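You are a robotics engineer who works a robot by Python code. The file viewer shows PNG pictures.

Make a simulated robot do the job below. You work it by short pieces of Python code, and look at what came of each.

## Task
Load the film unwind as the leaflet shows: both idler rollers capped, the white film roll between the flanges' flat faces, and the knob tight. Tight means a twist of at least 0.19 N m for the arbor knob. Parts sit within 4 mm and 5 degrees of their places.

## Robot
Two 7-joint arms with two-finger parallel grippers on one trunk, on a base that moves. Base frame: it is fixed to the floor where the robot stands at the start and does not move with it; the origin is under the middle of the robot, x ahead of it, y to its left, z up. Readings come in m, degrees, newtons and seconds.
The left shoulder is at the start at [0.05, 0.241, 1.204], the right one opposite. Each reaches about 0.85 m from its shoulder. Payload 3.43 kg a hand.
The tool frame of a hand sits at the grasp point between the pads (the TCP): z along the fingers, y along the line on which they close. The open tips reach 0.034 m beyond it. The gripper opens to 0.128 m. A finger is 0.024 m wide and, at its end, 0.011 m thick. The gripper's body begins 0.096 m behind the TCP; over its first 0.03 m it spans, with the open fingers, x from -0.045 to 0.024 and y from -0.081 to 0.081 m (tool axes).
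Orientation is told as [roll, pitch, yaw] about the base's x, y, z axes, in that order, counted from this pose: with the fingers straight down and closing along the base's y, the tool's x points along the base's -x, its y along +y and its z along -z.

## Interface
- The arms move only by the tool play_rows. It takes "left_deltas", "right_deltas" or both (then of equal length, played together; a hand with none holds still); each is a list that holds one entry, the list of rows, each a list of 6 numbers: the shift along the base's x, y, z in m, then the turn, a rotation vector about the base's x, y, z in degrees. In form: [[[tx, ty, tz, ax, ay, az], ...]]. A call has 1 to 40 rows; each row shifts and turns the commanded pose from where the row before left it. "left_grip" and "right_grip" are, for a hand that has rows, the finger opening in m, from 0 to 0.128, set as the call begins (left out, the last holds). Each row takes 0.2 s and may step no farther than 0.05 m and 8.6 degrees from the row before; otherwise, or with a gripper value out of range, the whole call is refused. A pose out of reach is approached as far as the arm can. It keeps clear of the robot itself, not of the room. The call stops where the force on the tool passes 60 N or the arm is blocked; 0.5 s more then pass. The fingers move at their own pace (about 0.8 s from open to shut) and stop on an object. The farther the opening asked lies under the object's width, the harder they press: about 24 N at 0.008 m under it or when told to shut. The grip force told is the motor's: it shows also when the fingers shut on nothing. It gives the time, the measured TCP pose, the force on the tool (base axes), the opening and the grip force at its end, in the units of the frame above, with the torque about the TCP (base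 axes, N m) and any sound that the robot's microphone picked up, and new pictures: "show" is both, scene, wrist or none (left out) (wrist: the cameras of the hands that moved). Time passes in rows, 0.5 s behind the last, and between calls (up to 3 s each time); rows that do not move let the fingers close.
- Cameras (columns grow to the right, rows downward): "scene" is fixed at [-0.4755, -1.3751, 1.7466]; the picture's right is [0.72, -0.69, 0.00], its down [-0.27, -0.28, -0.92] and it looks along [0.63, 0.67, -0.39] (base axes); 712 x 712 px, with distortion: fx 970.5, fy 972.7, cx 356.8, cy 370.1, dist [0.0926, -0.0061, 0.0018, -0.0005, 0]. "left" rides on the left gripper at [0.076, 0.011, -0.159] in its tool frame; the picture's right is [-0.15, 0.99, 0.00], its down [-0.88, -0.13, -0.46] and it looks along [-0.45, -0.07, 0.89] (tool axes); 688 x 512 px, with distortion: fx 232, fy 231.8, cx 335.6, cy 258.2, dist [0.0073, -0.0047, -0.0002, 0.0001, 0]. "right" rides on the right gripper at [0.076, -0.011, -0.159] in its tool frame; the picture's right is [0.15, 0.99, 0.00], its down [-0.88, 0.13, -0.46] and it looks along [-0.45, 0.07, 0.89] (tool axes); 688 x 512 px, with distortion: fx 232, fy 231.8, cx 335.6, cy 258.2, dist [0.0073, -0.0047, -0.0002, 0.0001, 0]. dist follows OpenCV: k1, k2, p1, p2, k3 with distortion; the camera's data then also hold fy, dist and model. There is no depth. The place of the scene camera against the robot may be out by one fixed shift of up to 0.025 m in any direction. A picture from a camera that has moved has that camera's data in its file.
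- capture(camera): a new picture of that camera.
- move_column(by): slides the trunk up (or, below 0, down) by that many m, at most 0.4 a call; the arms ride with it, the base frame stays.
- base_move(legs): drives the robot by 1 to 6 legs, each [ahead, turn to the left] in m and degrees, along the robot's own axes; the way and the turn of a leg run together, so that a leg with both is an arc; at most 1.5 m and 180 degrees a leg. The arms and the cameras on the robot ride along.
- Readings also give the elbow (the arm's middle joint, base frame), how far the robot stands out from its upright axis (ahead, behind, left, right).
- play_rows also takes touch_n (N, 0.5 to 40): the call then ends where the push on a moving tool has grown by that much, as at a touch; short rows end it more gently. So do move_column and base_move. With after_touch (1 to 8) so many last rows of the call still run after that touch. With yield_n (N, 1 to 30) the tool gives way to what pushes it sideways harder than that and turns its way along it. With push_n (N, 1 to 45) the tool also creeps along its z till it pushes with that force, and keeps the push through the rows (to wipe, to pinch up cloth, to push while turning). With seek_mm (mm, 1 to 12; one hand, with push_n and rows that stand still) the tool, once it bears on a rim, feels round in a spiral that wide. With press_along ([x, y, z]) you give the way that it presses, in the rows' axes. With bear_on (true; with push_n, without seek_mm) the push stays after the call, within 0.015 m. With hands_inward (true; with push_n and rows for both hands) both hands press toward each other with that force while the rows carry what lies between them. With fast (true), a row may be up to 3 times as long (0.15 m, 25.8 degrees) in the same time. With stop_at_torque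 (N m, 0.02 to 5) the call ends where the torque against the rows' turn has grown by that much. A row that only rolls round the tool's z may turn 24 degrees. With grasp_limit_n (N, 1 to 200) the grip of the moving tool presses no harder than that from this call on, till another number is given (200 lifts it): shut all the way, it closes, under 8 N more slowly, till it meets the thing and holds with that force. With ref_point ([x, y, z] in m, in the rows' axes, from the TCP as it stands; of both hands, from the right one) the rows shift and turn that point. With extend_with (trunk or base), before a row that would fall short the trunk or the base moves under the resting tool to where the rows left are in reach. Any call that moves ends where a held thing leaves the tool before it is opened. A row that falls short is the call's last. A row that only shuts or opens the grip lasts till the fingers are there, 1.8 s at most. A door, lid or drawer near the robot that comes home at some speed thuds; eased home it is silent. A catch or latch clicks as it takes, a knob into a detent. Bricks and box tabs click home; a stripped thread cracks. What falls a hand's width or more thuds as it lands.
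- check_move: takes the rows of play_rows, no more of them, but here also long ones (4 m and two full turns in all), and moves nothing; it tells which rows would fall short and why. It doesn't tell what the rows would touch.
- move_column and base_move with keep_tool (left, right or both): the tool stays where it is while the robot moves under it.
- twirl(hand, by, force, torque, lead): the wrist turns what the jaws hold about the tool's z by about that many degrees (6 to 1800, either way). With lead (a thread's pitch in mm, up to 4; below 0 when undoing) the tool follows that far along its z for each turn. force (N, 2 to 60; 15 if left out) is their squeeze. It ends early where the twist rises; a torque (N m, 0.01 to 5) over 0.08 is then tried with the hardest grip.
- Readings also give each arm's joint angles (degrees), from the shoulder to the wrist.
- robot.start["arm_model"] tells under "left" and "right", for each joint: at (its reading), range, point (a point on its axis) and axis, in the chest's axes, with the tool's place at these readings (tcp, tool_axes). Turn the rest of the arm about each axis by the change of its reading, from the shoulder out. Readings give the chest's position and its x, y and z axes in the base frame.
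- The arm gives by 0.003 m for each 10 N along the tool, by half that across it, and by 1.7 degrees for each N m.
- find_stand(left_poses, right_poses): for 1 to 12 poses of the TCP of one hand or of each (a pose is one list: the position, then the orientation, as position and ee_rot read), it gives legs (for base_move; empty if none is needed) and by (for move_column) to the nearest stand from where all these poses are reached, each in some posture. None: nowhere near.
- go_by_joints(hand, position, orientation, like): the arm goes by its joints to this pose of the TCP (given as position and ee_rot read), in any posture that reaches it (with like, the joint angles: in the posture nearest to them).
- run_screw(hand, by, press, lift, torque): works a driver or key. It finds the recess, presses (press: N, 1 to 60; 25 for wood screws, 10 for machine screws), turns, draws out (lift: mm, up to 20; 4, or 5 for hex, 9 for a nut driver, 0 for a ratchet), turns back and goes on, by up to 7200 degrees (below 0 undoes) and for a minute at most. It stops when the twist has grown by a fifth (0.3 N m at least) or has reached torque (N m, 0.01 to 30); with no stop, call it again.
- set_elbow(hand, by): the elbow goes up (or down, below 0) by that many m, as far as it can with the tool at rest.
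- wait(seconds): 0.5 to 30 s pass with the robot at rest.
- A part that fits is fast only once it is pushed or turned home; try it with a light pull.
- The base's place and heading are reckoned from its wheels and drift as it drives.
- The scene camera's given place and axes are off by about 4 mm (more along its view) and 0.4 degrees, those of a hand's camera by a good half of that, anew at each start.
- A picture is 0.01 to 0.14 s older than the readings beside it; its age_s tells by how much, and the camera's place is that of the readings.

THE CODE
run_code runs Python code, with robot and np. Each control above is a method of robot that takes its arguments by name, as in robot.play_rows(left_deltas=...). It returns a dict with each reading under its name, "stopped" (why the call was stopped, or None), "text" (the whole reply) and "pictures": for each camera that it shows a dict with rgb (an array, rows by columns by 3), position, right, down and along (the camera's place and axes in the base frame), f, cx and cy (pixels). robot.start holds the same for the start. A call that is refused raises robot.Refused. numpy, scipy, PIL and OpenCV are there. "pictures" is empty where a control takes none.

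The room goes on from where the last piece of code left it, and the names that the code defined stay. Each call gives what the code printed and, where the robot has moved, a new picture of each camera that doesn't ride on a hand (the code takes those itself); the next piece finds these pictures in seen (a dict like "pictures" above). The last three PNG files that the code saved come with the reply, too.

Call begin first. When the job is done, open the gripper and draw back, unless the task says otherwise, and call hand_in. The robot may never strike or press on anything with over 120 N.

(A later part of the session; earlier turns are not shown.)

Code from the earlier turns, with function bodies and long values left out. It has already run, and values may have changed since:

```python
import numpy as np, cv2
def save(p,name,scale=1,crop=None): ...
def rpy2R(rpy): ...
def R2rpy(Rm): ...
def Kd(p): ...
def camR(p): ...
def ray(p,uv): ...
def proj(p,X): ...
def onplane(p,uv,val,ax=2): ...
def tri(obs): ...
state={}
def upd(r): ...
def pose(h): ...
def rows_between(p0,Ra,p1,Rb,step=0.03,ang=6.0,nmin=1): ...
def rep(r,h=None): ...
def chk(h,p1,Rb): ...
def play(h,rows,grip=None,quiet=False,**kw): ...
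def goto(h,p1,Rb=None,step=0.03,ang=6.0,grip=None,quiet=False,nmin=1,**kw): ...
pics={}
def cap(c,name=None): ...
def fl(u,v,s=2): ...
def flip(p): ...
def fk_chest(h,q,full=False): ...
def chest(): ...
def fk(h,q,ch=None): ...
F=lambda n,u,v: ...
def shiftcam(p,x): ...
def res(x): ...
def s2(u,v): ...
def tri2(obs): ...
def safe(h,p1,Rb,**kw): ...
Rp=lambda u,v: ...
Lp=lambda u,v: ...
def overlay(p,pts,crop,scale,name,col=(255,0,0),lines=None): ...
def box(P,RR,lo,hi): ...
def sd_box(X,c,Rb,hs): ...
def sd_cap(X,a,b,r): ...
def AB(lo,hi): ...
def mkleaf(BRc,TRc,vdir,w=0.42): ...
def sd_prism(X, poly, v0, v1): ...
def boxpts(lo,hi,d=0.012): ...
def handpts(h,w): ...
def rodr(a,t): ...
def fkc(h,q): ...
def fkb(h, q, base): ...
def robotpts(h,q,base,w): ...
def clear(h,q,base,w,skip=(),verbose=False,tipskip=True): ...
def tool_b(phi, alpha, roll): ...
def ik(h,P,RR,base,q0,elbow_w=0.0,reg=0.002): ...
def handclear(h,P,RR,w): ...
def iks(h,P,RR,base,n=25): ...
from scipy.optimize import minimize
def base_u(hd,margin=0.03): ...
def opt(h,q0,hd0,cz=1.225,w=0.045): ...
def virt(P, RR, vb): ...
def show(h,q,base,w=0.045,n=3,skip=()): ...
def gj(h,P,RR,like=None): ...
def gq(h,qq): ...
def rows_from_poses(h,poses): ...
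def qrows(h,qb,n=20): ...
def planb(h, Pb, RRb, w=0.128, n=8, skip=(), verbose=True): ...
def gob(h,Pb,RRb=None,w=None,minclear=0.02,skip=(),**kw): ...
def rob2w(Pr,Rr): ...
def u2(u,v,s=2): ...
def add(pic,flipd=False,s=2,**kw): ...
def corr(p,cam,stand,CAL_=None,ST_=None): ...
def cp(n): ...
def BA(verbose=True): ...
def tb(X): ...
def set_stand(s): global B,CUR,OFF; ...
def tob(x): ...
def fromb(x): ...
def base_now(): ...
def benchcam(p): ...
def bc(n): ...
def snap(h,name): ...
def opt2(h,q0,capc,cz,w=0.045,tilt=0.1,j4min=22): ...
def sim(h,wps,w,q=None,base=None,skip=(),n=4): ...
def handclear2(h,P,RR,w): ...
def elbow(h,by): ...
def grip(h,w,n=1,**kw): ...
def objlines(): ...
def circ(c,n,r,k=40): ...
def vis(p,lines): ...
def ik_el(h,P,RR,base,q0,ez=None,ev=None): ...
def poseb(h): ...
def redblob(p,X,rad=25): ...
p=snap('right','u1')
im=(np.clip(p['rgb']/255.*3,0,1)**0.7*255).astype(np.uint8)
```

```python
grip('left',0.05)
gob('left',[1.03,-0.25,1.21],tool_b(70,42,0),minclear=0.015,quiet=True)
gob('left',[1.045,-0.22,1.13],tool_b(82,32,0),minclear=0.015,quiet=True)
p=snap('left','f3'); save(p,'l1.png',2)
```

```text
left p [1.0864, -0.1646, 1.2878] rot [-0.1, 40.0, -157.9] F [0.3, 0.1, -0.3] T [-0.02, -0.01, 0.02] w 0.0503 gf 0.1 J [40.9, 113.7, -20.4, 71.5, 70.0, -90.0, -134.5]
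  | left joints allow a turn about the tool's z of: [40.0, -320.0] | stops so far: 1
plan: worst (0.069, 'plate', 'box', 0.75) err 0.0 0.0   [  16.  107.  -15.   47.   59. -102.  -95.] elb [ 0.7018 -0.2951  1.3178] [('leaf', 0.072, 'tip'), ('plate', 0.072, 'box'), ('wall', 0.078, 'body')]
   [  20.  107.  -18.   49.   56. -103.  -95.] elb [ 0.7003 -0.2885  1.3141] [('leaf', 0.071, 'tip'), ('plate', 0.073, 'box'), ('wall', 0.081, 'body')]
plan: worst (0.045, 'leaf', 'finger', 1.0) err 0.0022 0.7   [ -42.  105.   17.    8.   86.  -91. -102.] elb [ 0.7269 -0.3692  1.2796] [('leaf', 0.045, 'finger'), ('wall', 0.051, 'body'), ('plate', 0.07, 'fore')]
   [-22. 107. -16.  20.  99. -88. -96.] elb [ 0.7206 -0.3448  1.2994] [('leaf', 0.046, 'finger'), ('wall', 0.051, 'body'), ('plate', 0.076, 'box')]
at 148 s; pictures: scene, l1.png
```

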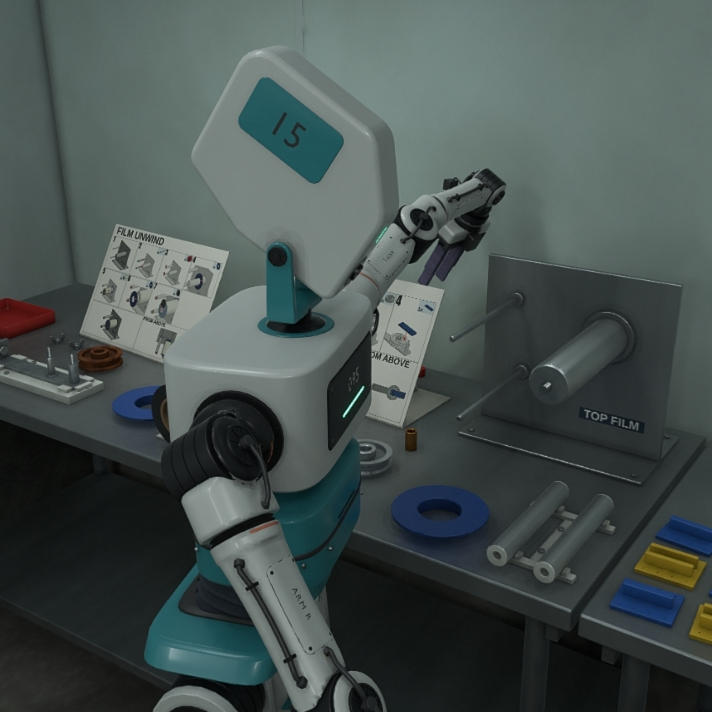

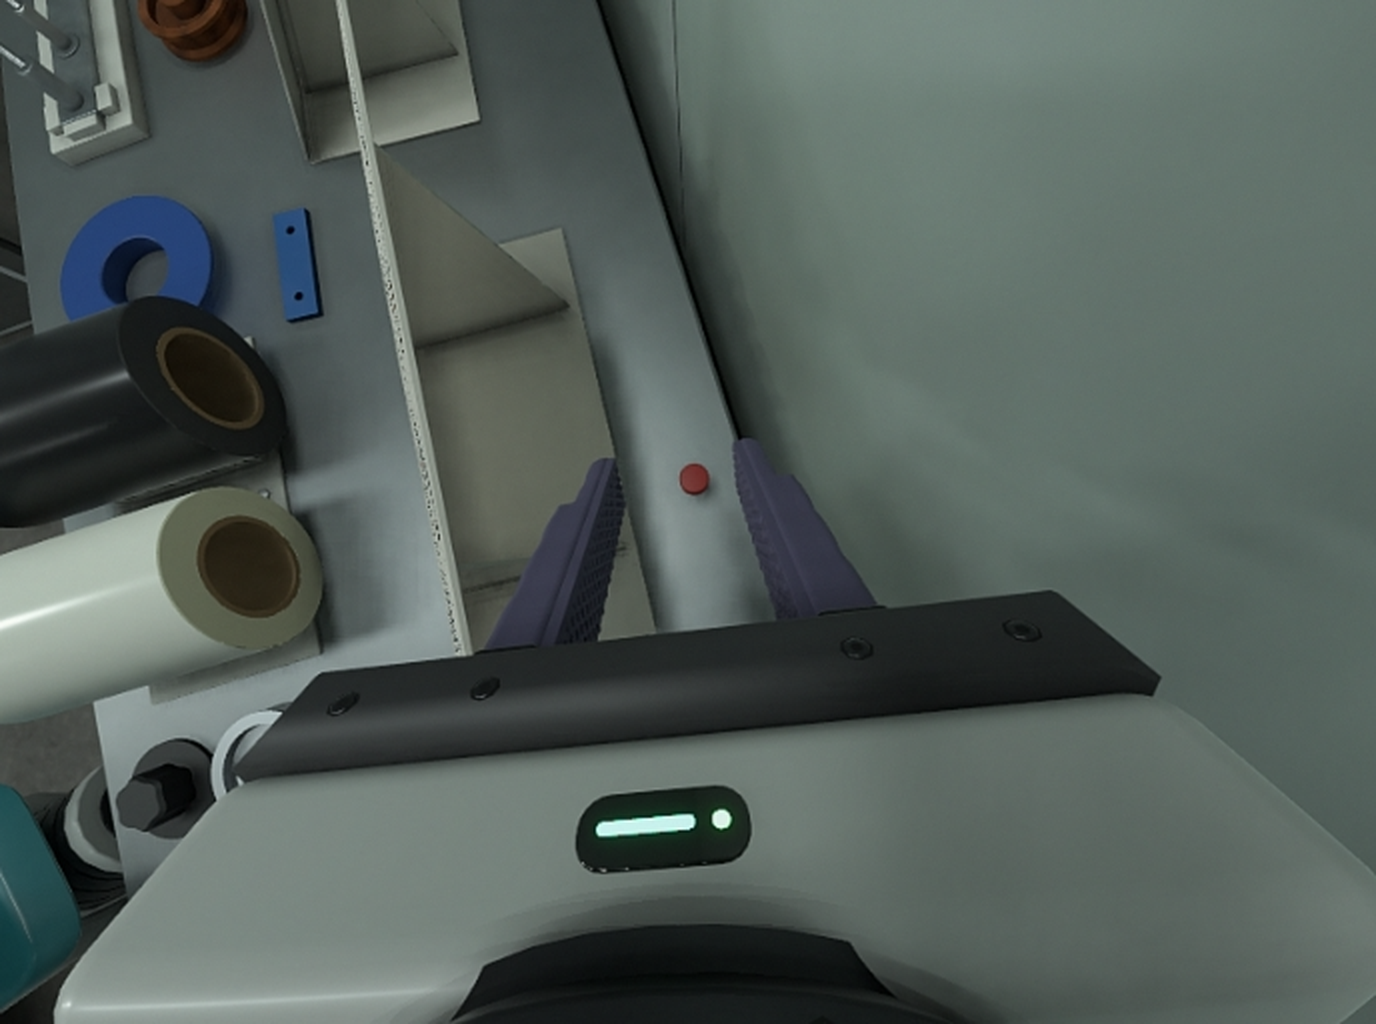

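```python
from scipy import ndimage as ndi
def reds(p,minpx=2):
    im=cv2.GaussianBlur(p['rgb'].astype(np.float32),(0,0),0.7); r,g,b=im[...,0],im[...,1],im[...,2]
    m=(r>1.45*g+3)&(r>1.45*b+3)
    lab,n=ndi.label(m); out=[]
    for i in range(1,n+1):
        yy,xx=np.nonzero(lab==i)
        if len(xx)>=minpx: out.append((round(float(xx.mean()),1),round(float(yy.mean()),1),len(xx),tuple(int(v) for v in im[yy,xx].mean(0))))
    return out
for n in ('c1f','f1','f2','f3','u1'): print(n,reds(pics[n]))
gob('right',[0.10,-0.85,0.66],tool_b(60,35,0),quiet=True)
p=snap('right','u2'); save(p,'r1.png',1.5); print(reds(p))
gob('right',[-0.15,-0.78,0.66],tool_b(110,35,0),quiet=True)
p=snap('right','u3'); save(p,'r2.png',1.5); print(reds(p))
```

```text
c1f [(374.6, 70.9, 343, (99, 44, 41)), (189.5, 196.6, 66, (28, 12, 4))]
f1 [(339.3, 154.0, 156, (92, 42, 39))]
f2 []
f3 [(97.6, 11.7, 1163, (48, 28, 15)), (346.9, 239.2, 161, (103, 50, 48))]
u1 []
plan: worst (0.279, 'table', 'body', 1.0) err 0.0 0.0   [  55.   32. -105.   53.  -57.   62. -128.] elb [-0.1058 -0.8044  1.0651] [('table', 0.279, 'body'), ('white', 0.603, 'upper'), ('arbor', 0.627, 'cam')]
   [  54.   32. -104.   53.  -58.   62. -128.] elb [-0.1065 -0.8031  1.0635] [('table', 0.279, 'body'), ('white', 0.603, 'upper'), ('arbor', 0.626, 'cam')]
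[]
plan: worst (0.303, 'table', 'body', 0.12) err 0.0 0.0   [  56.   52. -117.   70.  -81.   66. -165.] elb [-0.2041 -0.7794  1.1063] [('table', 0.465, 'body'), ('white', 0.603, 'upper'), ('arbor', 0.655, 'upper')]
   [  56.   52. -116.   70.  -80.   66. -166.] elb [-0.2051 -0.7787  1.106 ] [('table', 0.466, 'body'), ('white', 0.604, 'upper'), ('arbor', 0.656, 'upper')]
[]
at 152 s; pictures: scene, r1.png, r2.png
```

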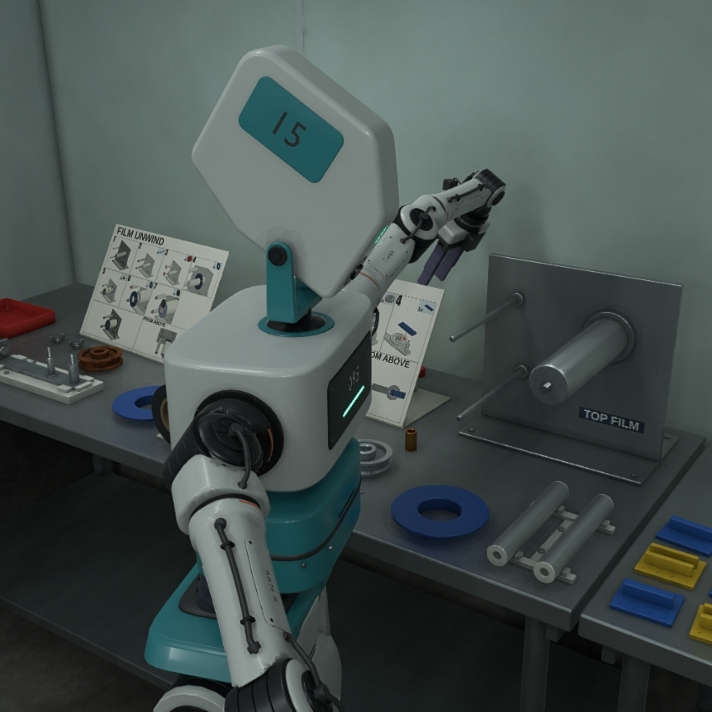

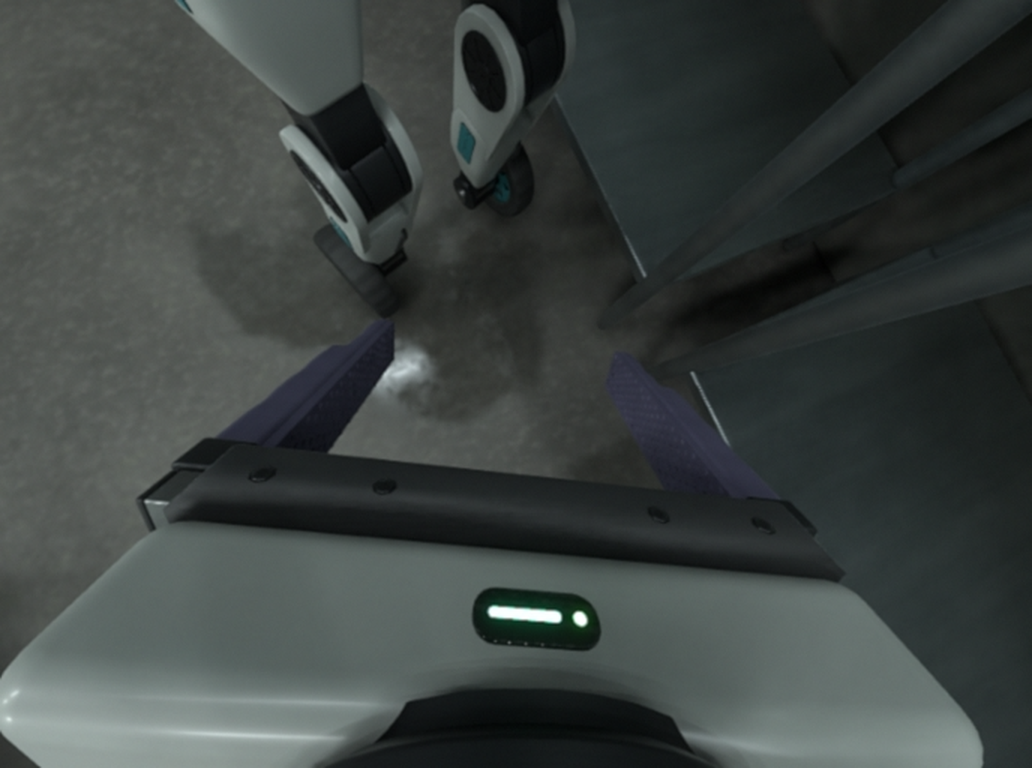

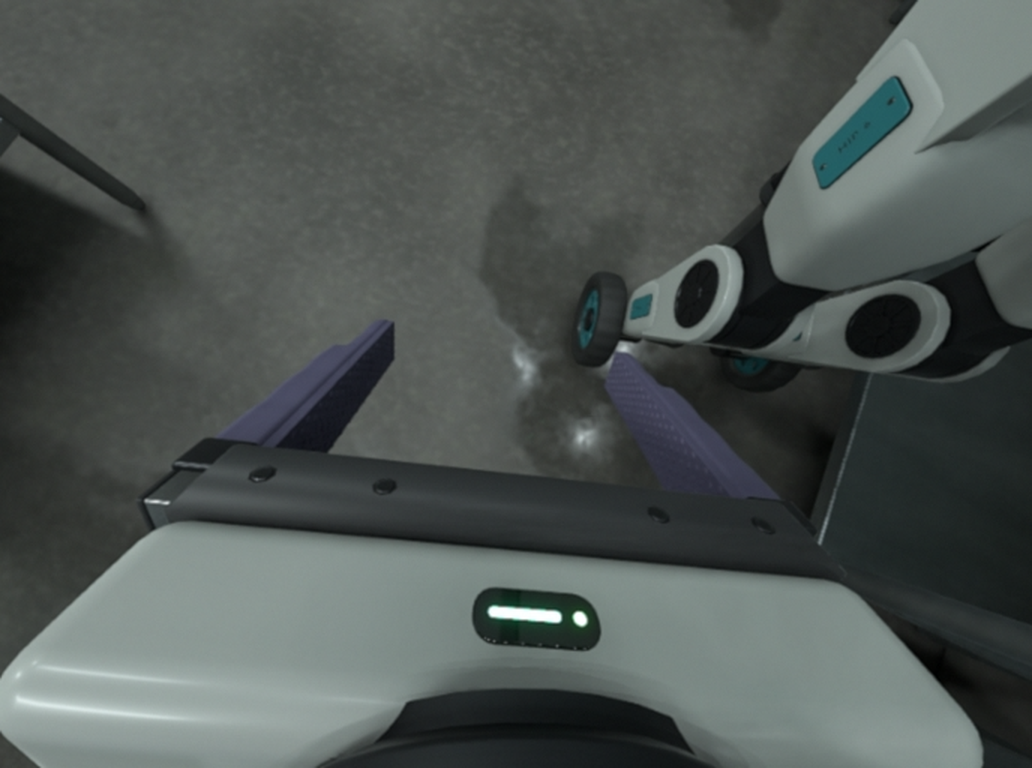

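```python
gob('right',[-0.1,-0.8,0.85],tool_b(30,15,0),quiet=True)
cap2=np.array([1.0642,-0.1705,0.869])
def wr2P(wr,RR): return np.array(wr)+RR[:,2]*0.236
RG=tool_b(74,44,0); az=np.array([np.cos(np.radians(74)),np.sin(np.radians(74)),0])
PG=cap2+az*0.008+[0,0,0.001]-RG[:,2]*0.034; print(PG,PG-RG[:,2]*0.236)
b=base_now(); print(b,poseb('left')[0]-poseb('left')[1][:,2]*0.236)
for cz in (1.16,1.13):
    b2=(b[0],b[1],b[2],cz); print('cz',cz)
    q=np.array(state['left_joint angles']); show('left',q,b2,0.05)
    wps=[(wr2P([1.024,-0.345,1.20],tool_b(80,38,0)),tool_b(80,38,0)),(wr2P([1.022,-0.344,1.15],tool_b(78,42,0)),tool_b(78,42,0)),(wr2P([1.021,-0.343,1.11],tool_b(76,44,0)),tool_b(76,44,0)),(PG+[0,0,0.025],RG),(PG,RG)]
    q=sim('left',wps,0.05,q,b2,n=3)
```

```text
plan: worst (0.47, 'table', 'body', 0.12) err 0.0 0.0   [  74.   95. -106.  120.  -89.   58.  -81.] elb [-0.3322 -0.6389  1.2248] [('table', 0.493, 'body'), ('white', 0.604, 'upper'), ('arbor', 0.656, 'upper')]
   [  74.   96. -106.  121.  -89.   59.  -81.] elb [-0.3329 -0.6361  1.2238] [('table', 0.493, 'body'), ('white', 0.603, 'upper'), ('arbor', 0.655, 'upper')]
[ 1.0599 -0.1855  0.8945] [ 1.0147 -0.3431  1.0642]
(0.1775380655245565, -0.4241984750700387, -71.21778785893827, 1.2256) [ 1.018  -0.3453  1.329 ]
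cz 1.16
   [-22. 107. -16.  19. 100. -88. -97.] elb [ 0.72   -0.3454  1.233 ] [('leaf', 0.014, 'body'), ('plate', 0.03, 'fore'), ('wall', 0.052, 'body')]
[ 1.0492 -0.2019  1.014 ] (0.007, 'leaf', 'body') e 0.0   [-26. 103. -18.  24.  97. -82. -92.] elb [ 0.7235 -0.3393  1.2105] [('leaf', 0.007, 'body'), ('plate', 0.019, 'fore'), ('wall', 0.046, 'body')]
[ 1.0548 -0.1895  0.9746] (0.01, 'leaf', 'body') e 0.0   [-29. 100. -19.  27.  94. -77. -88.] elb [ 0.7248 -0.3338  1.1942] [('leaf', 0.018, 'fore'), ('plate', 0.021, 'fore'), ('gusset', 0.035, 'body')]
[ 1.0607 -0.1839  0.9402] (0.005, 'leaf', 'fore') e 0.0   [-48.  99.  -6.  26.  98. -71. -87.] elb [ 0.7274 -0.3395  1.175 ] [('leaf', 0.005, 'fore'), ('plate', 0.02, 'fore'), ('gusset', 0.028, 'body')]
[ 1.0599 -0.1855  0.9195] (0.003, 'leaf', 'fore') e 0.0   [-44.  98. -11.  30.  95. -68. -84.] elb [ 0.7262 -0.3326  1.1732] [('leaf', 0.003, 'fore'), ('gusset', 0.02, 'body'), ('plate', 0.022, 'fore')]
[ 1.0599 -0.1855  0.8945] (0.004, 'leaf', 'fore') e 0.0007   [-66.  99.   0.  28. 106. -64. -84.] elb [ 0.7286 -0.3446  1.1613] [('leaf', 0.006, 'fore'), ('gusset', 0.013, 'body'), ('plate', 0.019, 'fore')]
cz 1.13
   [-22. 107. -16.  19. 100. -88. -97.] elb [ 0.72   -0.3454  1.203 ] [('leaf', 0.006, 'body'), ('plate', 0.018, 'fore'), ('wall', 0.052, 'body')]
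[ 1.0492 -0.2019  1.014 ] (0.007, 'leaf', 'body') e 0.0   [-28. 105. -16.  19.  99. -85. -96.] elb [ 0.7236 -0.3476  1.1881] [('leaf', 0.007, 'body'), ('plate', 0.017, 'fore'), ('wall', 0.046, 'body')]
[ 1.0548 -0.1895  0.9746] (0.01, 'leaf', 'body') e 0.0   [-23. 103. -23.  27.  95. -79. -90.] elb [ 0.7228 -0.3339  1.1784] [('leaf', 0.016, 'fore'), ('plate', 0.021, 'fore'), ('gusset', 0.035, 'body')]
[ 1.0607 -0.1839  0.9402] (0.003, 'leaf', 'fore') e 0.0   [-30. 100. -19.  28.  93. -74. -88.] elb [ 0.7249 -0.3328  1.1613] [('leaf', 0.003, 'fore'), ('plate', 0.022, 'fore'), ('gusset', 0.028, 'body')]
[ 1.0599 -0.1855  0.9195] (0.002, 'leaf', 'fore') e 0.0   [-24. 100. -28.  33.  94. -71. -85.] elb [ 0.7235 -0.3265  1.1621] [('leaf', 0.002, 'fore'), ('gusset', 0.02, 'body'), ('plate', 0.023, 'fore')]
[ 1.0599 -0.1855  0.8945] (0.001, 'leaf', 'fore') e 0.0   [-37.  97. -13.  31.  91. -70. -84.] elb [ 0.7251 -0.3278  1.1439] [('leaf', 0.002, 'fore'), ('gusset', 0.014, 'body'), ('plate', 0.023, 'fore')]
at 155 s; pictures: scene
```

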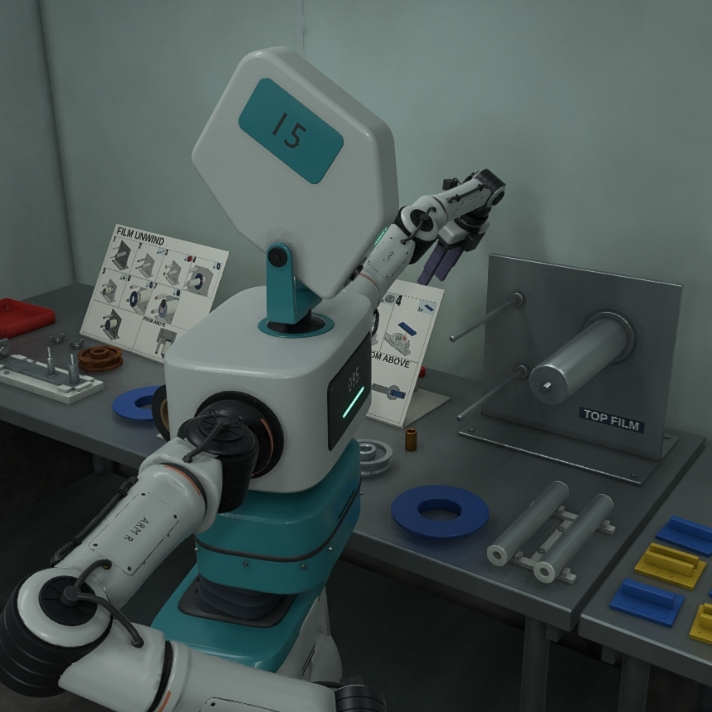

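```python
def optwp(q0,base,wz,x0,w=0.05,fixtip=None):
    st={'q':np.array(q0,float)}
    def ev(x):
        RR=tool_b(x[2]*1000,x[3]*1000,0); 
        P=wr2P([x[0],x[1],wz],RR) if fixtip is None else fixtip(RR,x)
        q,e,a=ik('left',P,RR,base,q0); o=clear('left',q,base,w,skip=('arbor','black','bush','standbase','leafbase','white','pinL'))
        return min(v[0] for v in o.values())-5*e-max(0,19-q[3])*0.001,q,P,RR
    s=minimize(lambda x:-ev(x)[0],x0,method='Nelder-Mead',options=dict(maxfev=90,initial_simplex=np.array([x0]+[np.array(x0)+d for d in np.diag([0.004,-0.004,-0.004,0.004])]),xatol=3e-4,fatol=2e-4))
    c,q,P,RR=ev(s.x); return s.x,c,q,P,RR
b2=(b[0],b[1],b[2],1.17)
q=np.array(state['left_joint angles']); x=np.array([1.024,-0.35,0.072,0.042]); WPS=[]
for wz in (1.26,1.22,1.18,1.14,1.10):
    x,c,q,P,RR=optwp(q,b2,wz,x); print(wz,x*[1,1,1000,1000],round(c,4),P,end=''); show('left',q,b2,0.05); WPS.append((P,RR))
def fixtip(RR,x):
    az=RR[:,2]*[1,1,0]; az/=np.linalg.norm(az); al=np.arccos(-RR[2,2])
    return np.r_[cap2[:2],0.8615+0.012*np.sin(al)]+az*0.008-RR[:,2]*0.034
x,c,q,P,RR=optwp(q,b2,0,x,fixtip=fixtip); print(x*[1,1,1000,1000],round(c,4),P,P-RR[:,2]*0.236,end=''); show('left',q,b2,0.05)
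```

```text
1.26 [  0.9752  -0.223  101.9224 163.047 ] 0.0952 [ 0.961  -0.1557  1.4857]   [ -34.  118. -101.   41.   59.  -90.  -70.] elb [ 0.7119 -0.3671  1.2781] [('leaf', 0.095, 'wrist'), ('pinU', 0.096, 'upper'), ('plate', 0.108, 'fore')]
1.22 [  0.9952  -0.2578 124.3263 173.422 ] 0.0634 [ 0.98   -0.2355  1.4544]   [-50. 115. -91.  37.  57. -98. -96.] elb [ 0.7233 -0.3837  1.2447] [('pinU', 0.063, 'elbow'), ('leaf', 0.064, 'fore'), ('plate', 0.068, 'fore')]
1.18 [  1.0137  -0.3145 115.8069 107.3309] 0.0354 [ 0.9156 -0.1116  1.2503]   [ -36.  111.  -57.   32.   82. -110.  -80.] elb [ 0.7225 -0.3593  1.2402] [('leaf', 0.035, 'fore'), ('plate', 0.035, 'fore'), ('pinU', 0.079, 'upper')]
1.14 [  1.0127  -0.3262 126.5301 124.0537] 0.0143 [ 0.8963 -0.1691  1.2722]   [ -64.  114.  -61.   34.   98. -115.  -86.] elb [ 0.7299 -0.4005  1.2103] [('leaf', 0.014, 'fore'), ('plate', 0.015, 'fore'), ('pinU', 0.026, 'elbow')]
1.1 [  1.0047  -0.3346 113.7569 146.2085] 0.0099 [ 0.9518 -0.2145  1.2961]   [ -66.  114.  -51.   38.   69. -114.  -83.] elb [ 0.7306 -0.4017  1.2039] [('leaf', 0.01, 'fore'), ('plate', 0.01, 'fore'), ('pinU', 0.021, 'elbow')]
[  1.1011  -0.2792   5.5611 126.7572] -0.1853 [ 1.0451 -0.1724  0.8508] [ 0.8569 -0.1907  0.7095]   [-10.  49. -54.   8. -40. -77.  11.] elb [ 0.6272 -0.2988  0.9572] [('table', -0.057, 'fore'), ('leafbase', -0.026, 'cam'), ('gusset', -0.024, 'cam')]
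at 155 s; pictures: none, as the robot has not moved
```

```python
import itertools
SK=('arbor','black','bush','standbase','leafbase','white','pinL')
def evalp(P,RR,q0,base,w=0.05):
    q,e,a=ik('left',P,RR,base,q0); o=clear('left',q,base,w,skip=SK)
    return min(v[0] for v in o.values())-5*e-max(0,19-q[3])*0.001,q
b2=(b[0],b[1],b[2],1.17)
q=np.array(state['left_joint angles']); WPS=[]
for wz in (1.26,1.22,1.18,1.14,1.10):
    best=(-9,)
    for u,v,phi,al in itertools.product((1.016,1.021,1.026),(-0.358,-0.351),(64,69,74),(44,52)):
        RR=tool_b(phi,al,0); P=wr2P([u,v,wz],RR); c,qq=evalp(P,RR,q,b2)
        if c>best[0]: best=(c,qq,P,RR,(u,v,phi,al))
    c,q,P,RR,x=best; print(wz,x,round(c,4),P,end=''); show('left',q,b2,0.05); WPS.append((P,RR))
for phi,al in itertools.product((72,74,76),(44,46,48)):
    RR=tool_b(phi,al,0); P=fixtip(RR,None); c,qq=evalp(P,RR,q,b2); print(phi,al,round(c,4),P-RR[:,2]*0.236,end=''); show('left',qq,b2,0.05)
```

```text
1.26 (1.016, -0.351, 69, 44) 0.0295 [ 1.0748 -0.1979  1.0902]   [ -14.  108.  -27.   27.   92.  -79. -100.] elb [ 0.7159 -0.3356  1.2519] [('plate', 0.03, 'fore'), ('leaf', 0.032, 'body'), ('wall', 0.036, 'body')]
1.22 (1.016, -0.351, 64, 44) 0.0169 [ 1.0879 -0.2037  1.0502]   [-11. 106. -31.  32.  91. -72. -99.] elb [ 0.717  -0.3269  1.2403] [('plate', 0.017, 'fore'), ('leaf', 0.023, 'body'), ('wall', 0.026, 'tip')]
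1.18 (1.016, -0.351, 64, 44) 0.017 [ 1.0879 -0.2037  1.0102]   [-13. 103. -31.  33.  90. -70. -95.] elb [ 0.7198 -0.3242  1.2241] [('plate', 0.017, 'fore'), ('leaf', 0.022, 'body'), ('wall', 0.026, 'tip')]
1.14 (1.016, -0.351, 74, 44) 0.0168 [ 1.0612 -0.1934  0.9702]   [-20.  99. -24.  33.  88. -74. -85.] elb [ 0.723  -0.3249  1.2026] [('plate', 0.017, 'fore'), ('leaf', 0.017, 'fore'), ('gusset', 0.036, 'body')]
1.1 (1.016, -0.351, 74, 52) 0.0107 [ 1.0673 -0.1722  0.9547]   [-50.  99.  -9.  30.  91. -69. -81.] elb [ 0.7276 -0.3407  1.1849] [('leaf', 0.011, 'fore'), ('plate', 0.014, 'fore'), ('gusset', 0.027, 'body')]
72 44 0.003 [ 1.0087 -0.3413  1.0641]   [-63.  97.   1.  31. 100. -63. -83.] elb [ 0.7273 -0.3369  1.1701] [('leaf', 0.003, 'fore'), ('gusset', 0.011, 'body'), ('plate', 0.022, 'fore')]
72 46 0.0087 [ 1.0067 -0.3476  1.0577]   [-65.  98.   1.  32. 100. -63. -80.] elb [ 0.728  -0.3406  1.1705] [('leaf', 0.009, 'fore'), ('gusset', 0.011, 'body'), ('plate', 0.017, 'fore')]
72 48 0.0096 [ 1.0047 -0.3537  1.0511]   [-66.  99.   0.  34.  99. -62. -78.] elb [ 0.7286 -0.3442  1.1711] [('gusset', 0.011, 'body'), ('plate', 0.011, 'fore'), ('leaf', 0.014, 'fore')]
74 44 -0.006 [ 1.0147 -0.3431  1.0641]   [-66.  98.   0.  30. 105. -63. -82.] elb [ 0.7283 -0.3423  1.1703] [('leaf', 0.005, 'fore'), ('gusset', 0.011, 'body'), ('plate', 0.02, 'fore')]
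74 46 -0.0027 [ 1.0129 -0.3495  1.0577]   [-66.  99.   0.  32. 102. -63. -79.] elb [ 0.7285 -0.3437  1.1709] [('leaf', 0.01, 'fore'), ('gusset', 0.011, 'body'), ('plate', 0.015, 'fore')]
74 48 -0.0048 [ 1.0111 -0.3557  1.0511]   [-66.  99.   0.  33.  99. -63. -77.] elb [ 0.7287 -0.3449  1.1714] [('plate', 0.01, 'fore'), ('gusset', 0.011, 'body'), ('leaf', 0.015, 'fore')]
76 44 -0.0186 [ 1.0208 -0.3447  1.0641]   [-66.  99.   0.  30. 105. -63. -81.] elb [ 0.7284 -0.3429  1.1705] [('leaf', 0.006, 'fore'), ('gusset', 0.01, 'body'), ('plate', 0.02, 'fore')]
76 46 -0.0157 [ 1.0191 -0.3512  1.0577]   [-66.  99.   0.  32. 102. -63. -78.] elb [ 0.7286 -0.3443  1.1711] [('leaf', 0.011, 'fore'), ('gusset', 0.011, 'body'), ('plate', 0.015, 'fore')]
76 48 -0.0193 [ 1.0176 -0.3574  1.0511]   [-66.  99.   0.  33. 100. -64. -76.] elb [ 0.7288 -0.3455  1.1717] [('plate', 0.01, 'fore'), ('gusset', 0.01, 'body'), ('leaf', 0.015, 'fore')]
at 155 s; pictures: none, as the robot has not moved
```

```python
RR=tool_b(69,44,0)
gob('left',wr2P([1.012,-0.351,1.30],RR),RR,minclear=0.02,quiet=True)
elbow('left',-0.15)
b=base_now(); print(b)
for cz in (1.18,1.15):
    b2=(b[0],b[1],b[2],cz); print('cz',cz)
    q=np.array(state['left_joint angles']); show('left',q,b2,0.05)
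    wps=[(wr2P([1.016,-0.351,wz],tool_b(phi,al,0)),tool_b(phi,al,0)) for wz,phi,al in ((1.22,66,44),(1.18,66,44),(1.14,72,45),(1.10,74,46))]
    RG=tool_b(74,46,0); PG=fixtip(RG,None); wps+=[(PG+[0,0,0.02],RG),(PG,RG)]
    q=sim('left',wps,0.05,q,b2,n=3)
```

```text
plan: worst (0.04, 'wall', 'body', 1.0) err 0.0 0.0   [ -7. 108. -33.  33.  90. -78. -96.] elb [ 0.7127 -0.324   1.3096] [('wall', 0.04, 'body'), ('plate', 0.057, 'wrist'), ('leaf', 0.065, 'body')]
NOT MOVED: left hand would fall short: row 1 (row 1: the arm is stretched; short by 0.014 m and 5.0 degrees; another posture of the arm reaches the last pose; with extend_with the robot looks for a place from which the rows are in reach)
Traceback (most recent call last):
  File "code69", line 3, in <module>
    gob('left',wr2P([1.012,-0.351,1.30],RR),RR,minclear=0.02,quiet=True)
    ~~~^^^^^^^^^^^^^^^^^^^^^^^^^^^^^^^^^^^^^^^^^^^^^^^^^^^^^^^^^^^^^^^^^
  File "code34", line 17, in gob
    r=safe(h,fromb(Pb),B@RRb,**kw)
  File "code15", line 6, in safe
    print('NOT MOVED:',r['text']); raise RuntimeError('reach')
                                   ^^^^^^^^^^^^^^^^^^^^^^^^^^^
RuntimeError: reach
at 155 s; pictures: scene
```

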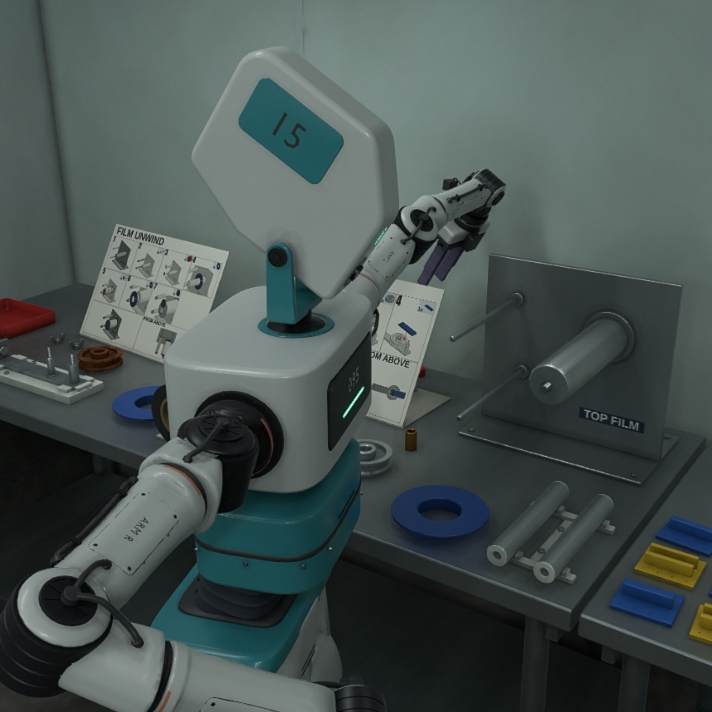

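```python
P,Rr_=poseb('left'); print(P,Rr_[:,2])
goto('left',fromb(P+[-0.02,0,-0.005]),None,nmin=2)
RR=tool_b(69,44,0)
gob('left',wr2P([1.005,-0.351,1.30],RR),RR,minclear=0.02)
print(poseb('left')[0],wr2P([1.005,-0.351,1.30],RR))
elbow('left',-0.15)
```

```text
[ 1.0426 -0.2215  1.1296] [ 0.1044  0.5245 -0.845 ]
left p [1.0471, -0.0074, 1.1247] rot [-0.3, 32.1, -86.1] F [-1.3, -0.4, -0.1] T [0.0, -0.01, 0.02] w 0.0503 gf 0.0 J [-2.2, 108.2, -29.9, 31.7, 94.4, -90.5, -89.7]
  | left joints allow a turn about the tool's z of: [80.0, -260.0] | stops so far: 1
plan: worst (0.032, 'leaf', 'finger', 0.12) err 0.0 0.0   [  0. 109. -39.  38.  88. -78. -94.] elb [ 0.7073 -0.312   1.3166] [('wall', 0.047, 'body'), ('plate', 0.053, 'wrist'), ('leaf', 0.062, 'finger')]
left p [1.0799, 0.0206, 1.1281] rot [0.1, 43.7, -99.4] F [0.0, 0.4, 0.2] T [0.01, -0.03, -0.05] w 0.0503 gf 0.0 J [2.0, 108.9, -38.7, 38.4, 86.4, -78.7, -93.9]
  | left joints allow a turn about the tool's z of: [70.0, -270.0] | stops so far: 1
   [  2. 109. -39.  38.  86. -79. -94.] elb [ 0.7075 -0.3099  1.3147] [('wall', 0.047, 'body'), ('plate', 0.052, 'wrist'), ('leaf', 0.061, 'body')]
[ 1.0632 -0.1992  1.1281] [ 1.0638 -0.1979  1.1302]
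left p [1.0799, 0.0203, 1.128] rot [0.2, 43.6, -99.3] F [-0.5, 0.4, -0.6] T [-0.02, -0.01, -0.04] w 0.0503 gf 0.0 J [67.8, 92.7, -44.0, 37.4, 27.8, -95.8, -105.6]
  | left hand out of reach, approached as far as the arm can: row 1 | stops so far: 1
   [  68.   93.  -44.   37.   28.  -96. -106.] elb [ 0.7174 -0.2996  1.2275] [('wall', 0.047, 'body'), ('plate', 0.052, 'fore'), ('leaf', 0.062, 'body')]
at 161 s; pictures: scene
```

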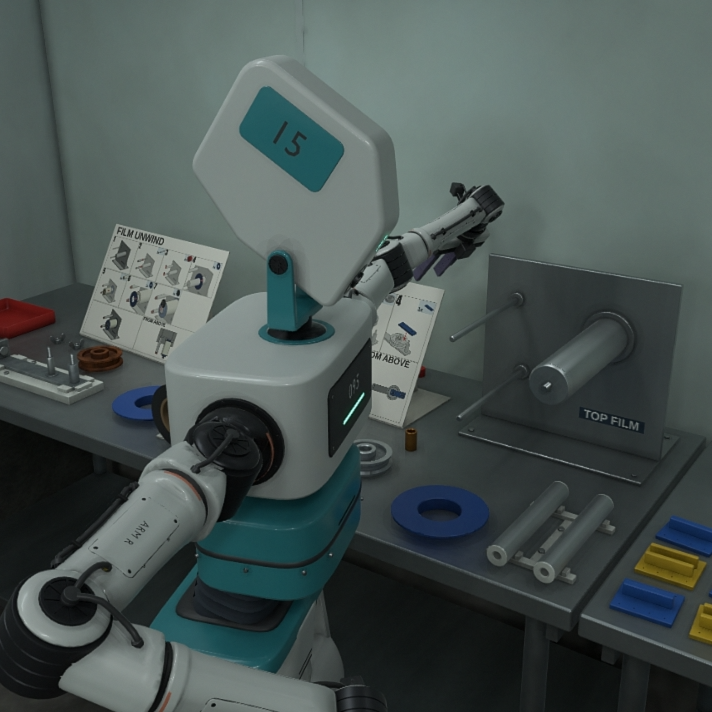

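```python
print(base_now())
elbow('left',-0.05)
b=base_now(); print(b)
def simcap2(czs=(1.17,1.14)):
  for cz in czs:
    b2=(b[0],b[1],b[2],cz); print('cz',cz)
    q=np.array(state['left_joint angles']); show('left',q,b2,0.05)
    wps=[(wr2P([1.014,-0.351,wz],tool_b(phi,al,0)),tool_b(phi,al,0)) for wz,phi,al in ((1.22,66,44),(1.18,66,44),(1.14,72,45),(1.10,74,46))]
    RG=tool_b(74,46,0); PG=fixtip(RG,None); wps+=[(PG+[0,0,0.02],RG),(PG,RG)]
    q=sim('left',wps,0.05,q,b2,n=3)
simcap2()
```

```text
(0.17770370705794558, -0.42535716522811223, -71.21778785893827, 1.2139)
left p [1.0801, 0.0209, 1.1288] rot [0.2, 43.6, -99.3] F [-0.1, 0.4, 0.3] T [-0.04, -0.03, 0.02] w 0.0503 gf 0.1 J [68.3, 92.0, -41.9, 36.8, 25.3, -96.3, -106.7]
  | left hand out of reach, approached as far as the arm can: row 1 | stops so far: 1
   [  68.   92.  -42.   37.   25.  -96. -107.] elb [ 0.7189 -0.3012  1.2236] [('wall', 0.046, 'body'), ('plate', 0.052, 'fore'), ('leaf', 0.062, 'finger')]
(0.1782074068551715, -0.4239301801145688, -71.21778785893827, 1.2107)
cz 1.17
   [  68.   92.  -42.   37.   25.  -96. -107.] elb [ 0.7189 -0.3012  1.1829] [('leaf', 0.025, 'body'), ('plate', 0.028, 'fore'), ('wall', 0.046, 'body')]
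[ 1.0807 -0.2012  1.0502] (0.019, 'leaf', 'body') e 0.0   [  64.   92.  -50.   34.   36.  -89. -104.] elb [ 0.7199 -0.3039  1.1792] [('leaf', 0.019, 'body'), ('plate', 0.02, 'fore'), ('wall', 0.033, 'tip')]
[ 1.0807 -0.2012  1.0102] (0.013, 'leaf', 'body') e 0.0   [ 58.  93. -61.  36.  49. -83. -97.] elb [ 0.718  -0.298   1.1787] [('leaf', 0.018, 'body'), ('plate', 0.021, 'fore'), ('wall', 0.033, 'tip')]
[ 1.0656 -0.1923  0.9731] (0.008, 'leaf', 'fore') e 0.0   [ 54.  93. -68.  35.  58. -82. -88.] elb [ 0.7193 -0.3015  1.173 ] [('leaf', 0.008, 'fore'), ('plate', 0.02, 'fore'), ('gusset', 0.037, 'body')]
[ 1.0608 -0.1878  0.9361] (0.003, 'leaf', 'fore') e 0.0   [ 49.  90. -74.  32.  64. -78. -84.] elb [ 0.7221 -0.3119  1.1608] [('leaf', 0.004, 'fore'), ('plate', 0.019, 'fore'), ('gusset', 0.025, 'body')]
[ 1.0597 -0.1863  0.9138] (0.003, 'leaf', 'fore') e 0.0   [ 46.  88. -76.  30.  68. -74. -82.] elb [ 0.7233 -0.3179  1.1523] [('leaf', 0.004, 'fore'), ('gusset', 0.018, 'body'), ('plate', 0.019, 'fore')]
[ 1.0597 -0.1863  0.8938] (0.004, 'leaf', 'fore') e 0.0   [ 44.  85. -77.  27.  71. -72. -82.] elb [ 0.7246 -0.3272  1.1402] [('leaf', 0.006, 'fore'), ('gusset', 0.014, 'body'), ('plate', 0.018, 'fore')]
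cz 1.14
   [  68.   92.  -42.   37.   25.  -96. -107.] elb [ 0.7189 -0.3012  1.1529] [('leaf', 0.009, 'body'), ('plate', 0.021, 'fore'), ('wall', 0.046, 'body')]
[ 1.0807 -0.2012  1.0502] (0.013, 'leaf', 'body') e 0.0   [  72.   88.  -39.   31.   19.  -92. -111.] elb [ 0.7239 -0.3185  1.1478] [('plate', 0.018, 'fore'), ('leaf', 0.019, 'body'), ('wall', 0.033, 'tip')]
[ 1.0807 -0.2012  1.0102] (0.013, 'leaf', 'body') e 0.0   [  62.   92.  -52.   35.   40.  -87. -102.] elb [ 0.719  -0.3013  1.1495] [('leaf', 0.018, 'body'), ('plate', 0.021, 'fore'), ('wall', 0.033, 'tip')]
[ 1.0656 -0.1923  0.9731] (0.005, 'leaf', 'fore') e 0.0   [ 57.  93. -63.  36.  51. -86. -92.] elb [ 0.7181 -0.2982  1.1479] [('leaf', 0.005, 'fore'), ('plate', 0.021, 'fore'), ('gusset', 0.037, 'body')]
[ 1.0608 -0.1878  0.9361] (0.001, 'leaf', 'fore') e 0.0   [ 52.  92. -70.  35.  59. -82. -86.] elb [ 0.7199 -0.3036  1.1407] [('leaf', 0.001, 'fore'), ('plate', 0.02, 'fore'), ('gusset', 0.025, 'body')]
[ 1.0597 -0.1863  0.9138] (0.0, 'leaf', 'fore') e 0.0   [ 50.  91. -73.  34.  63. -78. -84.] elb [ 0.7209 -0.307   1.1356] [('leaf', 0.0, 'fore'), ('gusset', 0.018, 'body'), ('plate', 0.021, 'fore')]
[ 1.0597 -0.1863  0.8938] (0.001, 'leaf', 'fore') e 0.0   [ 47.  89. -76.  32.  67. -76. -83.] elb [ 0.7226 -0.3139  1.1273] [('leaf', 0.001, 'fore'), ('gusset', 0.014, 'body'), ('plate', 0.02, 'fore')]
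at 162 s; pictures: scene
```

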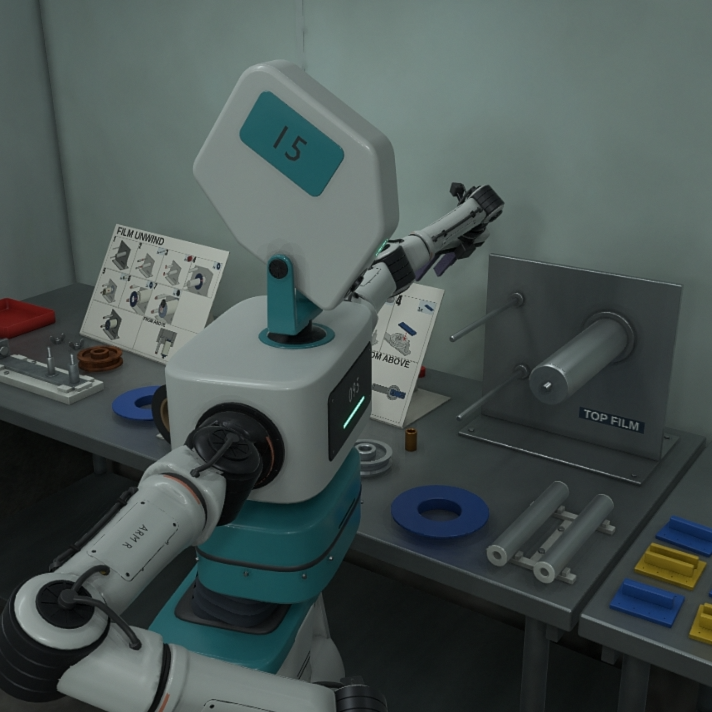

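```python
P,RRc=poseb('left'); b=base_now(); qa=np.array(state['left_joint angles']); qq=qa.copy(); QS=[]
for ev in (-0.31,-0.32,-0.335,-0.35,-0.365):
    qq,e=ik_el('left',P,RRc,b,qq,ev=ev); print(round(e,4),end=''); show('left',qq,b,0.05); QS.append(qq)
for t in np.linspace(0,1,6):
    qq=qa+(QS[-1]-qa)*t; print(fkb('left',qq,b)[0]-P,end=''); show('left',qq,b,0.05)
```

```text
0.0   [ 170.   93. -133.   38.   14.  -98. -110.] elb [ 0.7208 -0.3065  1.2088] [('wall', 0.047, 'body'), ('plate', 0.048, 'fore'), ('leaf', 0.061, 'finger')]
0.0   [ 170.   93. -133.   38.   14.  -98. -110.] elb [ 0.7208 -0.3065  1.2089] [('wall', 0.047, 'body'), ('plate', 0.048, 'fore'), ('leaf', 0.061, 'finger')]
0.0   [ 170.   93. -133.   38.   14.  -98. -110.] elb [ 0.7208 -0.3065  1.2091] [('wall', 0.047, 'body'), ('plate', 0.048, 'fore'), ('leaf', 0.061, 'finger')]
0.0001   [ 170.   93. -133.   38.   14.  -98. -110.] elb [ 0.7208 -0.3066  1.2092] [('wall', 0.047, 'body'), ('plate', 0.048, 'fore'), ('leaf', 0.061, 'finger')]
0.0001   [ 170.   93. -133.   38.   15.  -98. -110.] elb [ 0.7208 -0.3066  1.2093] [('wall', 0.047, 'body'), ('plate', 0.048, 'fore'), ('leaf', 0.061, 'finger')]
[ 0.001  0.001 -0.   ]   [  68.   92.  -42.   37.   25.  -96. -107.] elb [ 0.7189 -0.3012  1.2236] [('wall', 0.046, 'body'), ('plate', 0.052, 'fore'), ('leaf', 0.062, 'finger')]
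[-0.0007  0.0061 -0.0004]   [  89.   92.  -60.   37.   23.  -97. -107.] elb [ 0.7185 -0.2995  1.2205] [('wall', 0.047, 'body'), ('plate', 0.054, 'fore'), ('leaf', 0.06, 'finger')]
[-0.0018  0.0085 -0.0017]   [ 109.   92.  -78.   37.   21.  -97. -108.] elb [ 0.7185 -0.2993  1.217 ] [('wall', 0.048, 'body'), ('plate', 0.054, 'fore'), ('leaf', 0.059, 'finger')]
[-0.0021  0.0081 -0.0029]   [ 129.   92.  -97.   37.   19.  -97. -109.] elb [ 0.7189 -0.3004  1.2136] [('wall', 0.048, 'body'), ('plate', 0.053, 'fore'), ('leaf', 0.058, 'finger')]
[-0.0014  0.005  -0.0027]   [ 150.   92. -115.   38.   17.  -98. -109.] elb [ 0.7197 -0.303   1.2109] [('wall', 0.048, 'body'), ('plate', 0.051, 'fore'), ('leaf', 0.059, 'finger')]
[ 0.0001 -0.      0.    ]   [ 170.   93. -133.   38.   15.  -98. -110.] elb [ 0.7208 -0.3066  1.2093] [('wall', 0.047, 'body'), ('plate', 0.048, 'fore'), ('leaf', 0.061, 'finger')]
at 162 s; pictures: none, as the robot has not moved
```

```python
qq=np.array([45,76,15,37,-5,-103,-110.]); QS=[]
for ev in (-0.335,-0.35,-0.365):
    qq,e=ik_el('left',P,RRc,b,qq,ev=ev); print(round(e,4),end=''); show('left',qq,b,0.05); QS.append(qq)
for t in np.linspace(0,1,6):
    qq=qa+(QS[-1]-qa)*t; print(fkb('left',qq,b)[0]-P,end=''); show('left',qq,b,0.05)
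```

```text
0.0   [  37.   80.   26.   38.  -13.  -98. -119.] elb [ 0.7266 -0.335   1.1848] [('plate', 0.037, 'fore'), ('wall', 0.047, 'body'), ('leaf', 0.061, 'finger')]
0.0   [  45.   77.   29.   38.  -24.  -97. -123.] elb [ 0.7285 -0.35    1.1791] [('plate', 0.033, 'fore'), ('wall', 0.047, 'body'), ('pinU', 0.054, 'elbow')]
0.0   [  52.   74.   32.   38.  -35.  -95. -126.] elb [ 0.73   -0.365   1.1766] [('plate', 0.029, 'fore'), ('pinU', 0.039, 'elbow'), ('wall', 0.047, 'body')]
[ 0.001  0.001 -0.   ]   [  68.   92.  -42.   37.   25.  -96. -107.] elb [ 0.7189 -0.3012  1.2236] [('wall', 0.046, 'body'), ('plate', 0.052, 'fore'), ('leaf', 0.062, 'finger')]
[ 0.0141 -0.0161  0.0231]   [  65.   88.  -27.   37.   13.  -96. -111.] elb [ 0.7234 -0.3167  1.2192] [('wall', 0.036, 'tip'), ('plate', 0.051, 'fore'), ('leaf', 0.081, 'body')]
[ 0.02   -0.0239  0.0363]   [  62.   85.  -12.   37.    1.  -96. -114.] elb [ 0.7268 -0.331   1.2123] [('wall', 0.029, 'tip'), ('plate', 0.05, 'fore'), ('pinU', 0.085, 'elbow')]
[ 0.0195 -0.0227  0.0375]   [  59.   81.    3.   38.  -11.  -96. -118.] elb [ 0.7291 -0.3437  1.2028] [('wall', 0.03, 'tip'), ('plate', 0.047, 'fore'), ('pinU', 0.069, 'elbow')]
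[ 0.013  -0.014   0.0254]   [  56.   77.   18.   38.  -23.  -95. -122.] elb [ 0.7302 -0.3551  1.1909] [('wall', 0.037, 'tip'), ('plate', 0.039, 'fore'), ('pinU', 0.053, 'elbow')]
[-0. -0. -0.]   [  52.   74.   32.   38.  -35.  -95. -126.] elb [ 0.73   -0.365   1.1766] [('plate', 0.029, 'fore'), ('pinU', 0.039, 'elbow'), ('wall', 0.047, 'body')]
at 162 s; pictures: none, as the robot has not moved
```

```python
Pw,Rw=pose('left')
try:
    gj('left',Pw,Rw,QS[1]); b=base_now(); show('left',np.array(state['left_joint angles']),b,0.05); print(b); simcap2()
except robot.Refused as ex: print(ex)
```

```text
left p [1.0792, 0.0209, 1.129] rot [0.1, 44.0, -99.6] F [-0.7, 0.3, 0.1] T [-0.02, -0.01, 0.01] w 0.0503 gf 0.1 J [65.1, 92.7, -39.3, 37.9, 25.9, -96.6, -106.7]
  | stops so far: 1
   [  65.   93.  -39.   38.   26.  -97. -107.] elb [ 0.7176 -0.299   1.2205] [('wall', 0.048, 'body'), ('plate', 0.051, 'fore'), ('leaf', 0.061, 'finger')]
(0.17794529161435046, -0.42469260755408633, -71.21778785893827, 1.2056)
cz 1.17
   [  65.   93.  -39.   38.   26.  -97. -107.] elb [ 0.7176 -0.299   1.1849] [('leaf', 0.028, 'body'), ('plate', 0.029, 'wrist'), ('wall', 0.048, 'body')]
[ 1.0807 -0.2012  1.0502] (0.019, 'leaf', 'body') e 0.0   [  61.   92.  -47.   34.   36.  -88. -104.] elb [ 0.7196 -0.3049  1.1795] [('leaf', 0.019, 'body'), ('plate', 0.02, 'fore'), ('wall', 0.033, 'tip')]
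[ 1.0807 -0.2012  1.0102] (0.013, 'leaf', 'body') e 0.0   [ 56.  93. -58.  35.  50. -83. -97.] elb [ 0.7178 -0.2991  1.1793] [('leaf', 0.018, 'body'), ('plate', 0.021, 'fore'), ('wall', 0.033, 'tip')]
[ 1.0656 -0.1923  0.9731] (0.009, 'leaf', 'fore') e 0.0   [ 51.  93. -66.  35.  58. -81. -88.] elb [ 0.7191 -0.3027  1.1733] [('leaf', 0.009, 'fore'), ('plate', 0.02, 'fore'), ('gusset', 0.037, 'body')]
[ 1.0608 -0.1878  0.9361] (0.004, 'leaf', 'fore') e 0.0   [ 47.  90. -71.  32.  64. -77. -84.] elb [ 0.7219 -0.3129  1.1605] [('leaf', 0.004, 'fore'), ('plate', 0.019, 'fore'), ('gusset', 0.025, 'body')]
[ 1.0597 -0.1863  0.9138] (0.004, 'leaf', 'fore') e 0.0   [ 44.  88. -74.  30.  68. -74. -83.] elb [ 0.7231 -0.3188  1.1517] [('leaf', 0.004, 'fore'), ('gusset', 0.018, 'body'), ('plate', 0.019, 'fore')]
[ 1.0597 -0.1863  0.8938] (0.005, 'leaf', 'fore') e 0.0   [ 42.  85. -75.  27.  70. -72. -83.] elb [ 0.7242 -0.328   1.1392] [('leaf', 0.006, 'fore'), ('gusset', 0.014, 'body'), ('plate', 0.017, 'fore')]
cz 1.14
   [  65.   93.  -39.   38.   26.  -97. -107.] elb [ 0.7176 -0.299   1.1549] [('leaf', 0.01, 'body'), ('plate', 0.02, 'wrist'), ('wall', 0.048, 'body')]
[ 1.0807 -0.2012  1.0502] (0.012, 'leaf', 'body') e 0.0   [  69.   88.  -36.   31.   18.  -92. -111.] elb [ 0.7239 -0.3201  1.1473] [('plate', 0.018, 'fore'), ('leaf', 0.019, 'body'), ('wall', 0.033, 'tip')]
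[ 1.0807 -0.2012  1.0102] (0.013, 'leaf', 'body') e 0.0   [  59.   92.  -50.   34.   40.  -87. -102.] elb [ 0.7188 -0.3023  1.1501] [('leaf', 0.018, 'body'), ('plate', 0.02, 'fore'), ('wall', 0.033, 'tip')]
[ 1.0656 -0.1923  0.9731] (0.005, 'leaf', 'fore') e 0.0   [ 54.  93. -60.  35.  51. -86. -92.] elb [ 0.7179 -0.2993  1.1485] [('leaf', 0.005, 'fore'), ('plate', 0.021, 'fore'), ('gusset', 0.037, 'body')]
[ 1.0608 -0.1878  0.9361] (0.001, 'leaf', 'fore') e 0.0   [ 50.  92. -67.  34.  59. -81. -86.] elb [ 0.7197 -0.3047  1.1409] [('leaf', 0.001, 'fore'), ('plate', 0.02, 'fore'), ('gusset', 0.025, 'body')]
[ 1.0597 -0.1863  0.9138] (0.001, 'leaf', 'fore') e 0.0   [ 47.  91. -71.  34.  64. -78. -84.] elb [ 0.7207 -0.3081  1.1355] [('leaf', 0.001, 'fore'), ('gusset', 0.018, 'body'), ('plate', 0.021, 'fore')]
[ 1.0597 -0.1863  0.8938] (0.001, 'leaf', 'fore') e 0.0   [ 45.  89. -73.  32.  67. -76. -83.] elb [ 0.7223 -0.3148  1.1269] [('leaf', 0.002, 'fore'), ('gusset', 0.014, 'body'), ('plate', 0.02, 'fore')]
at 164 s; pictures: scene
```

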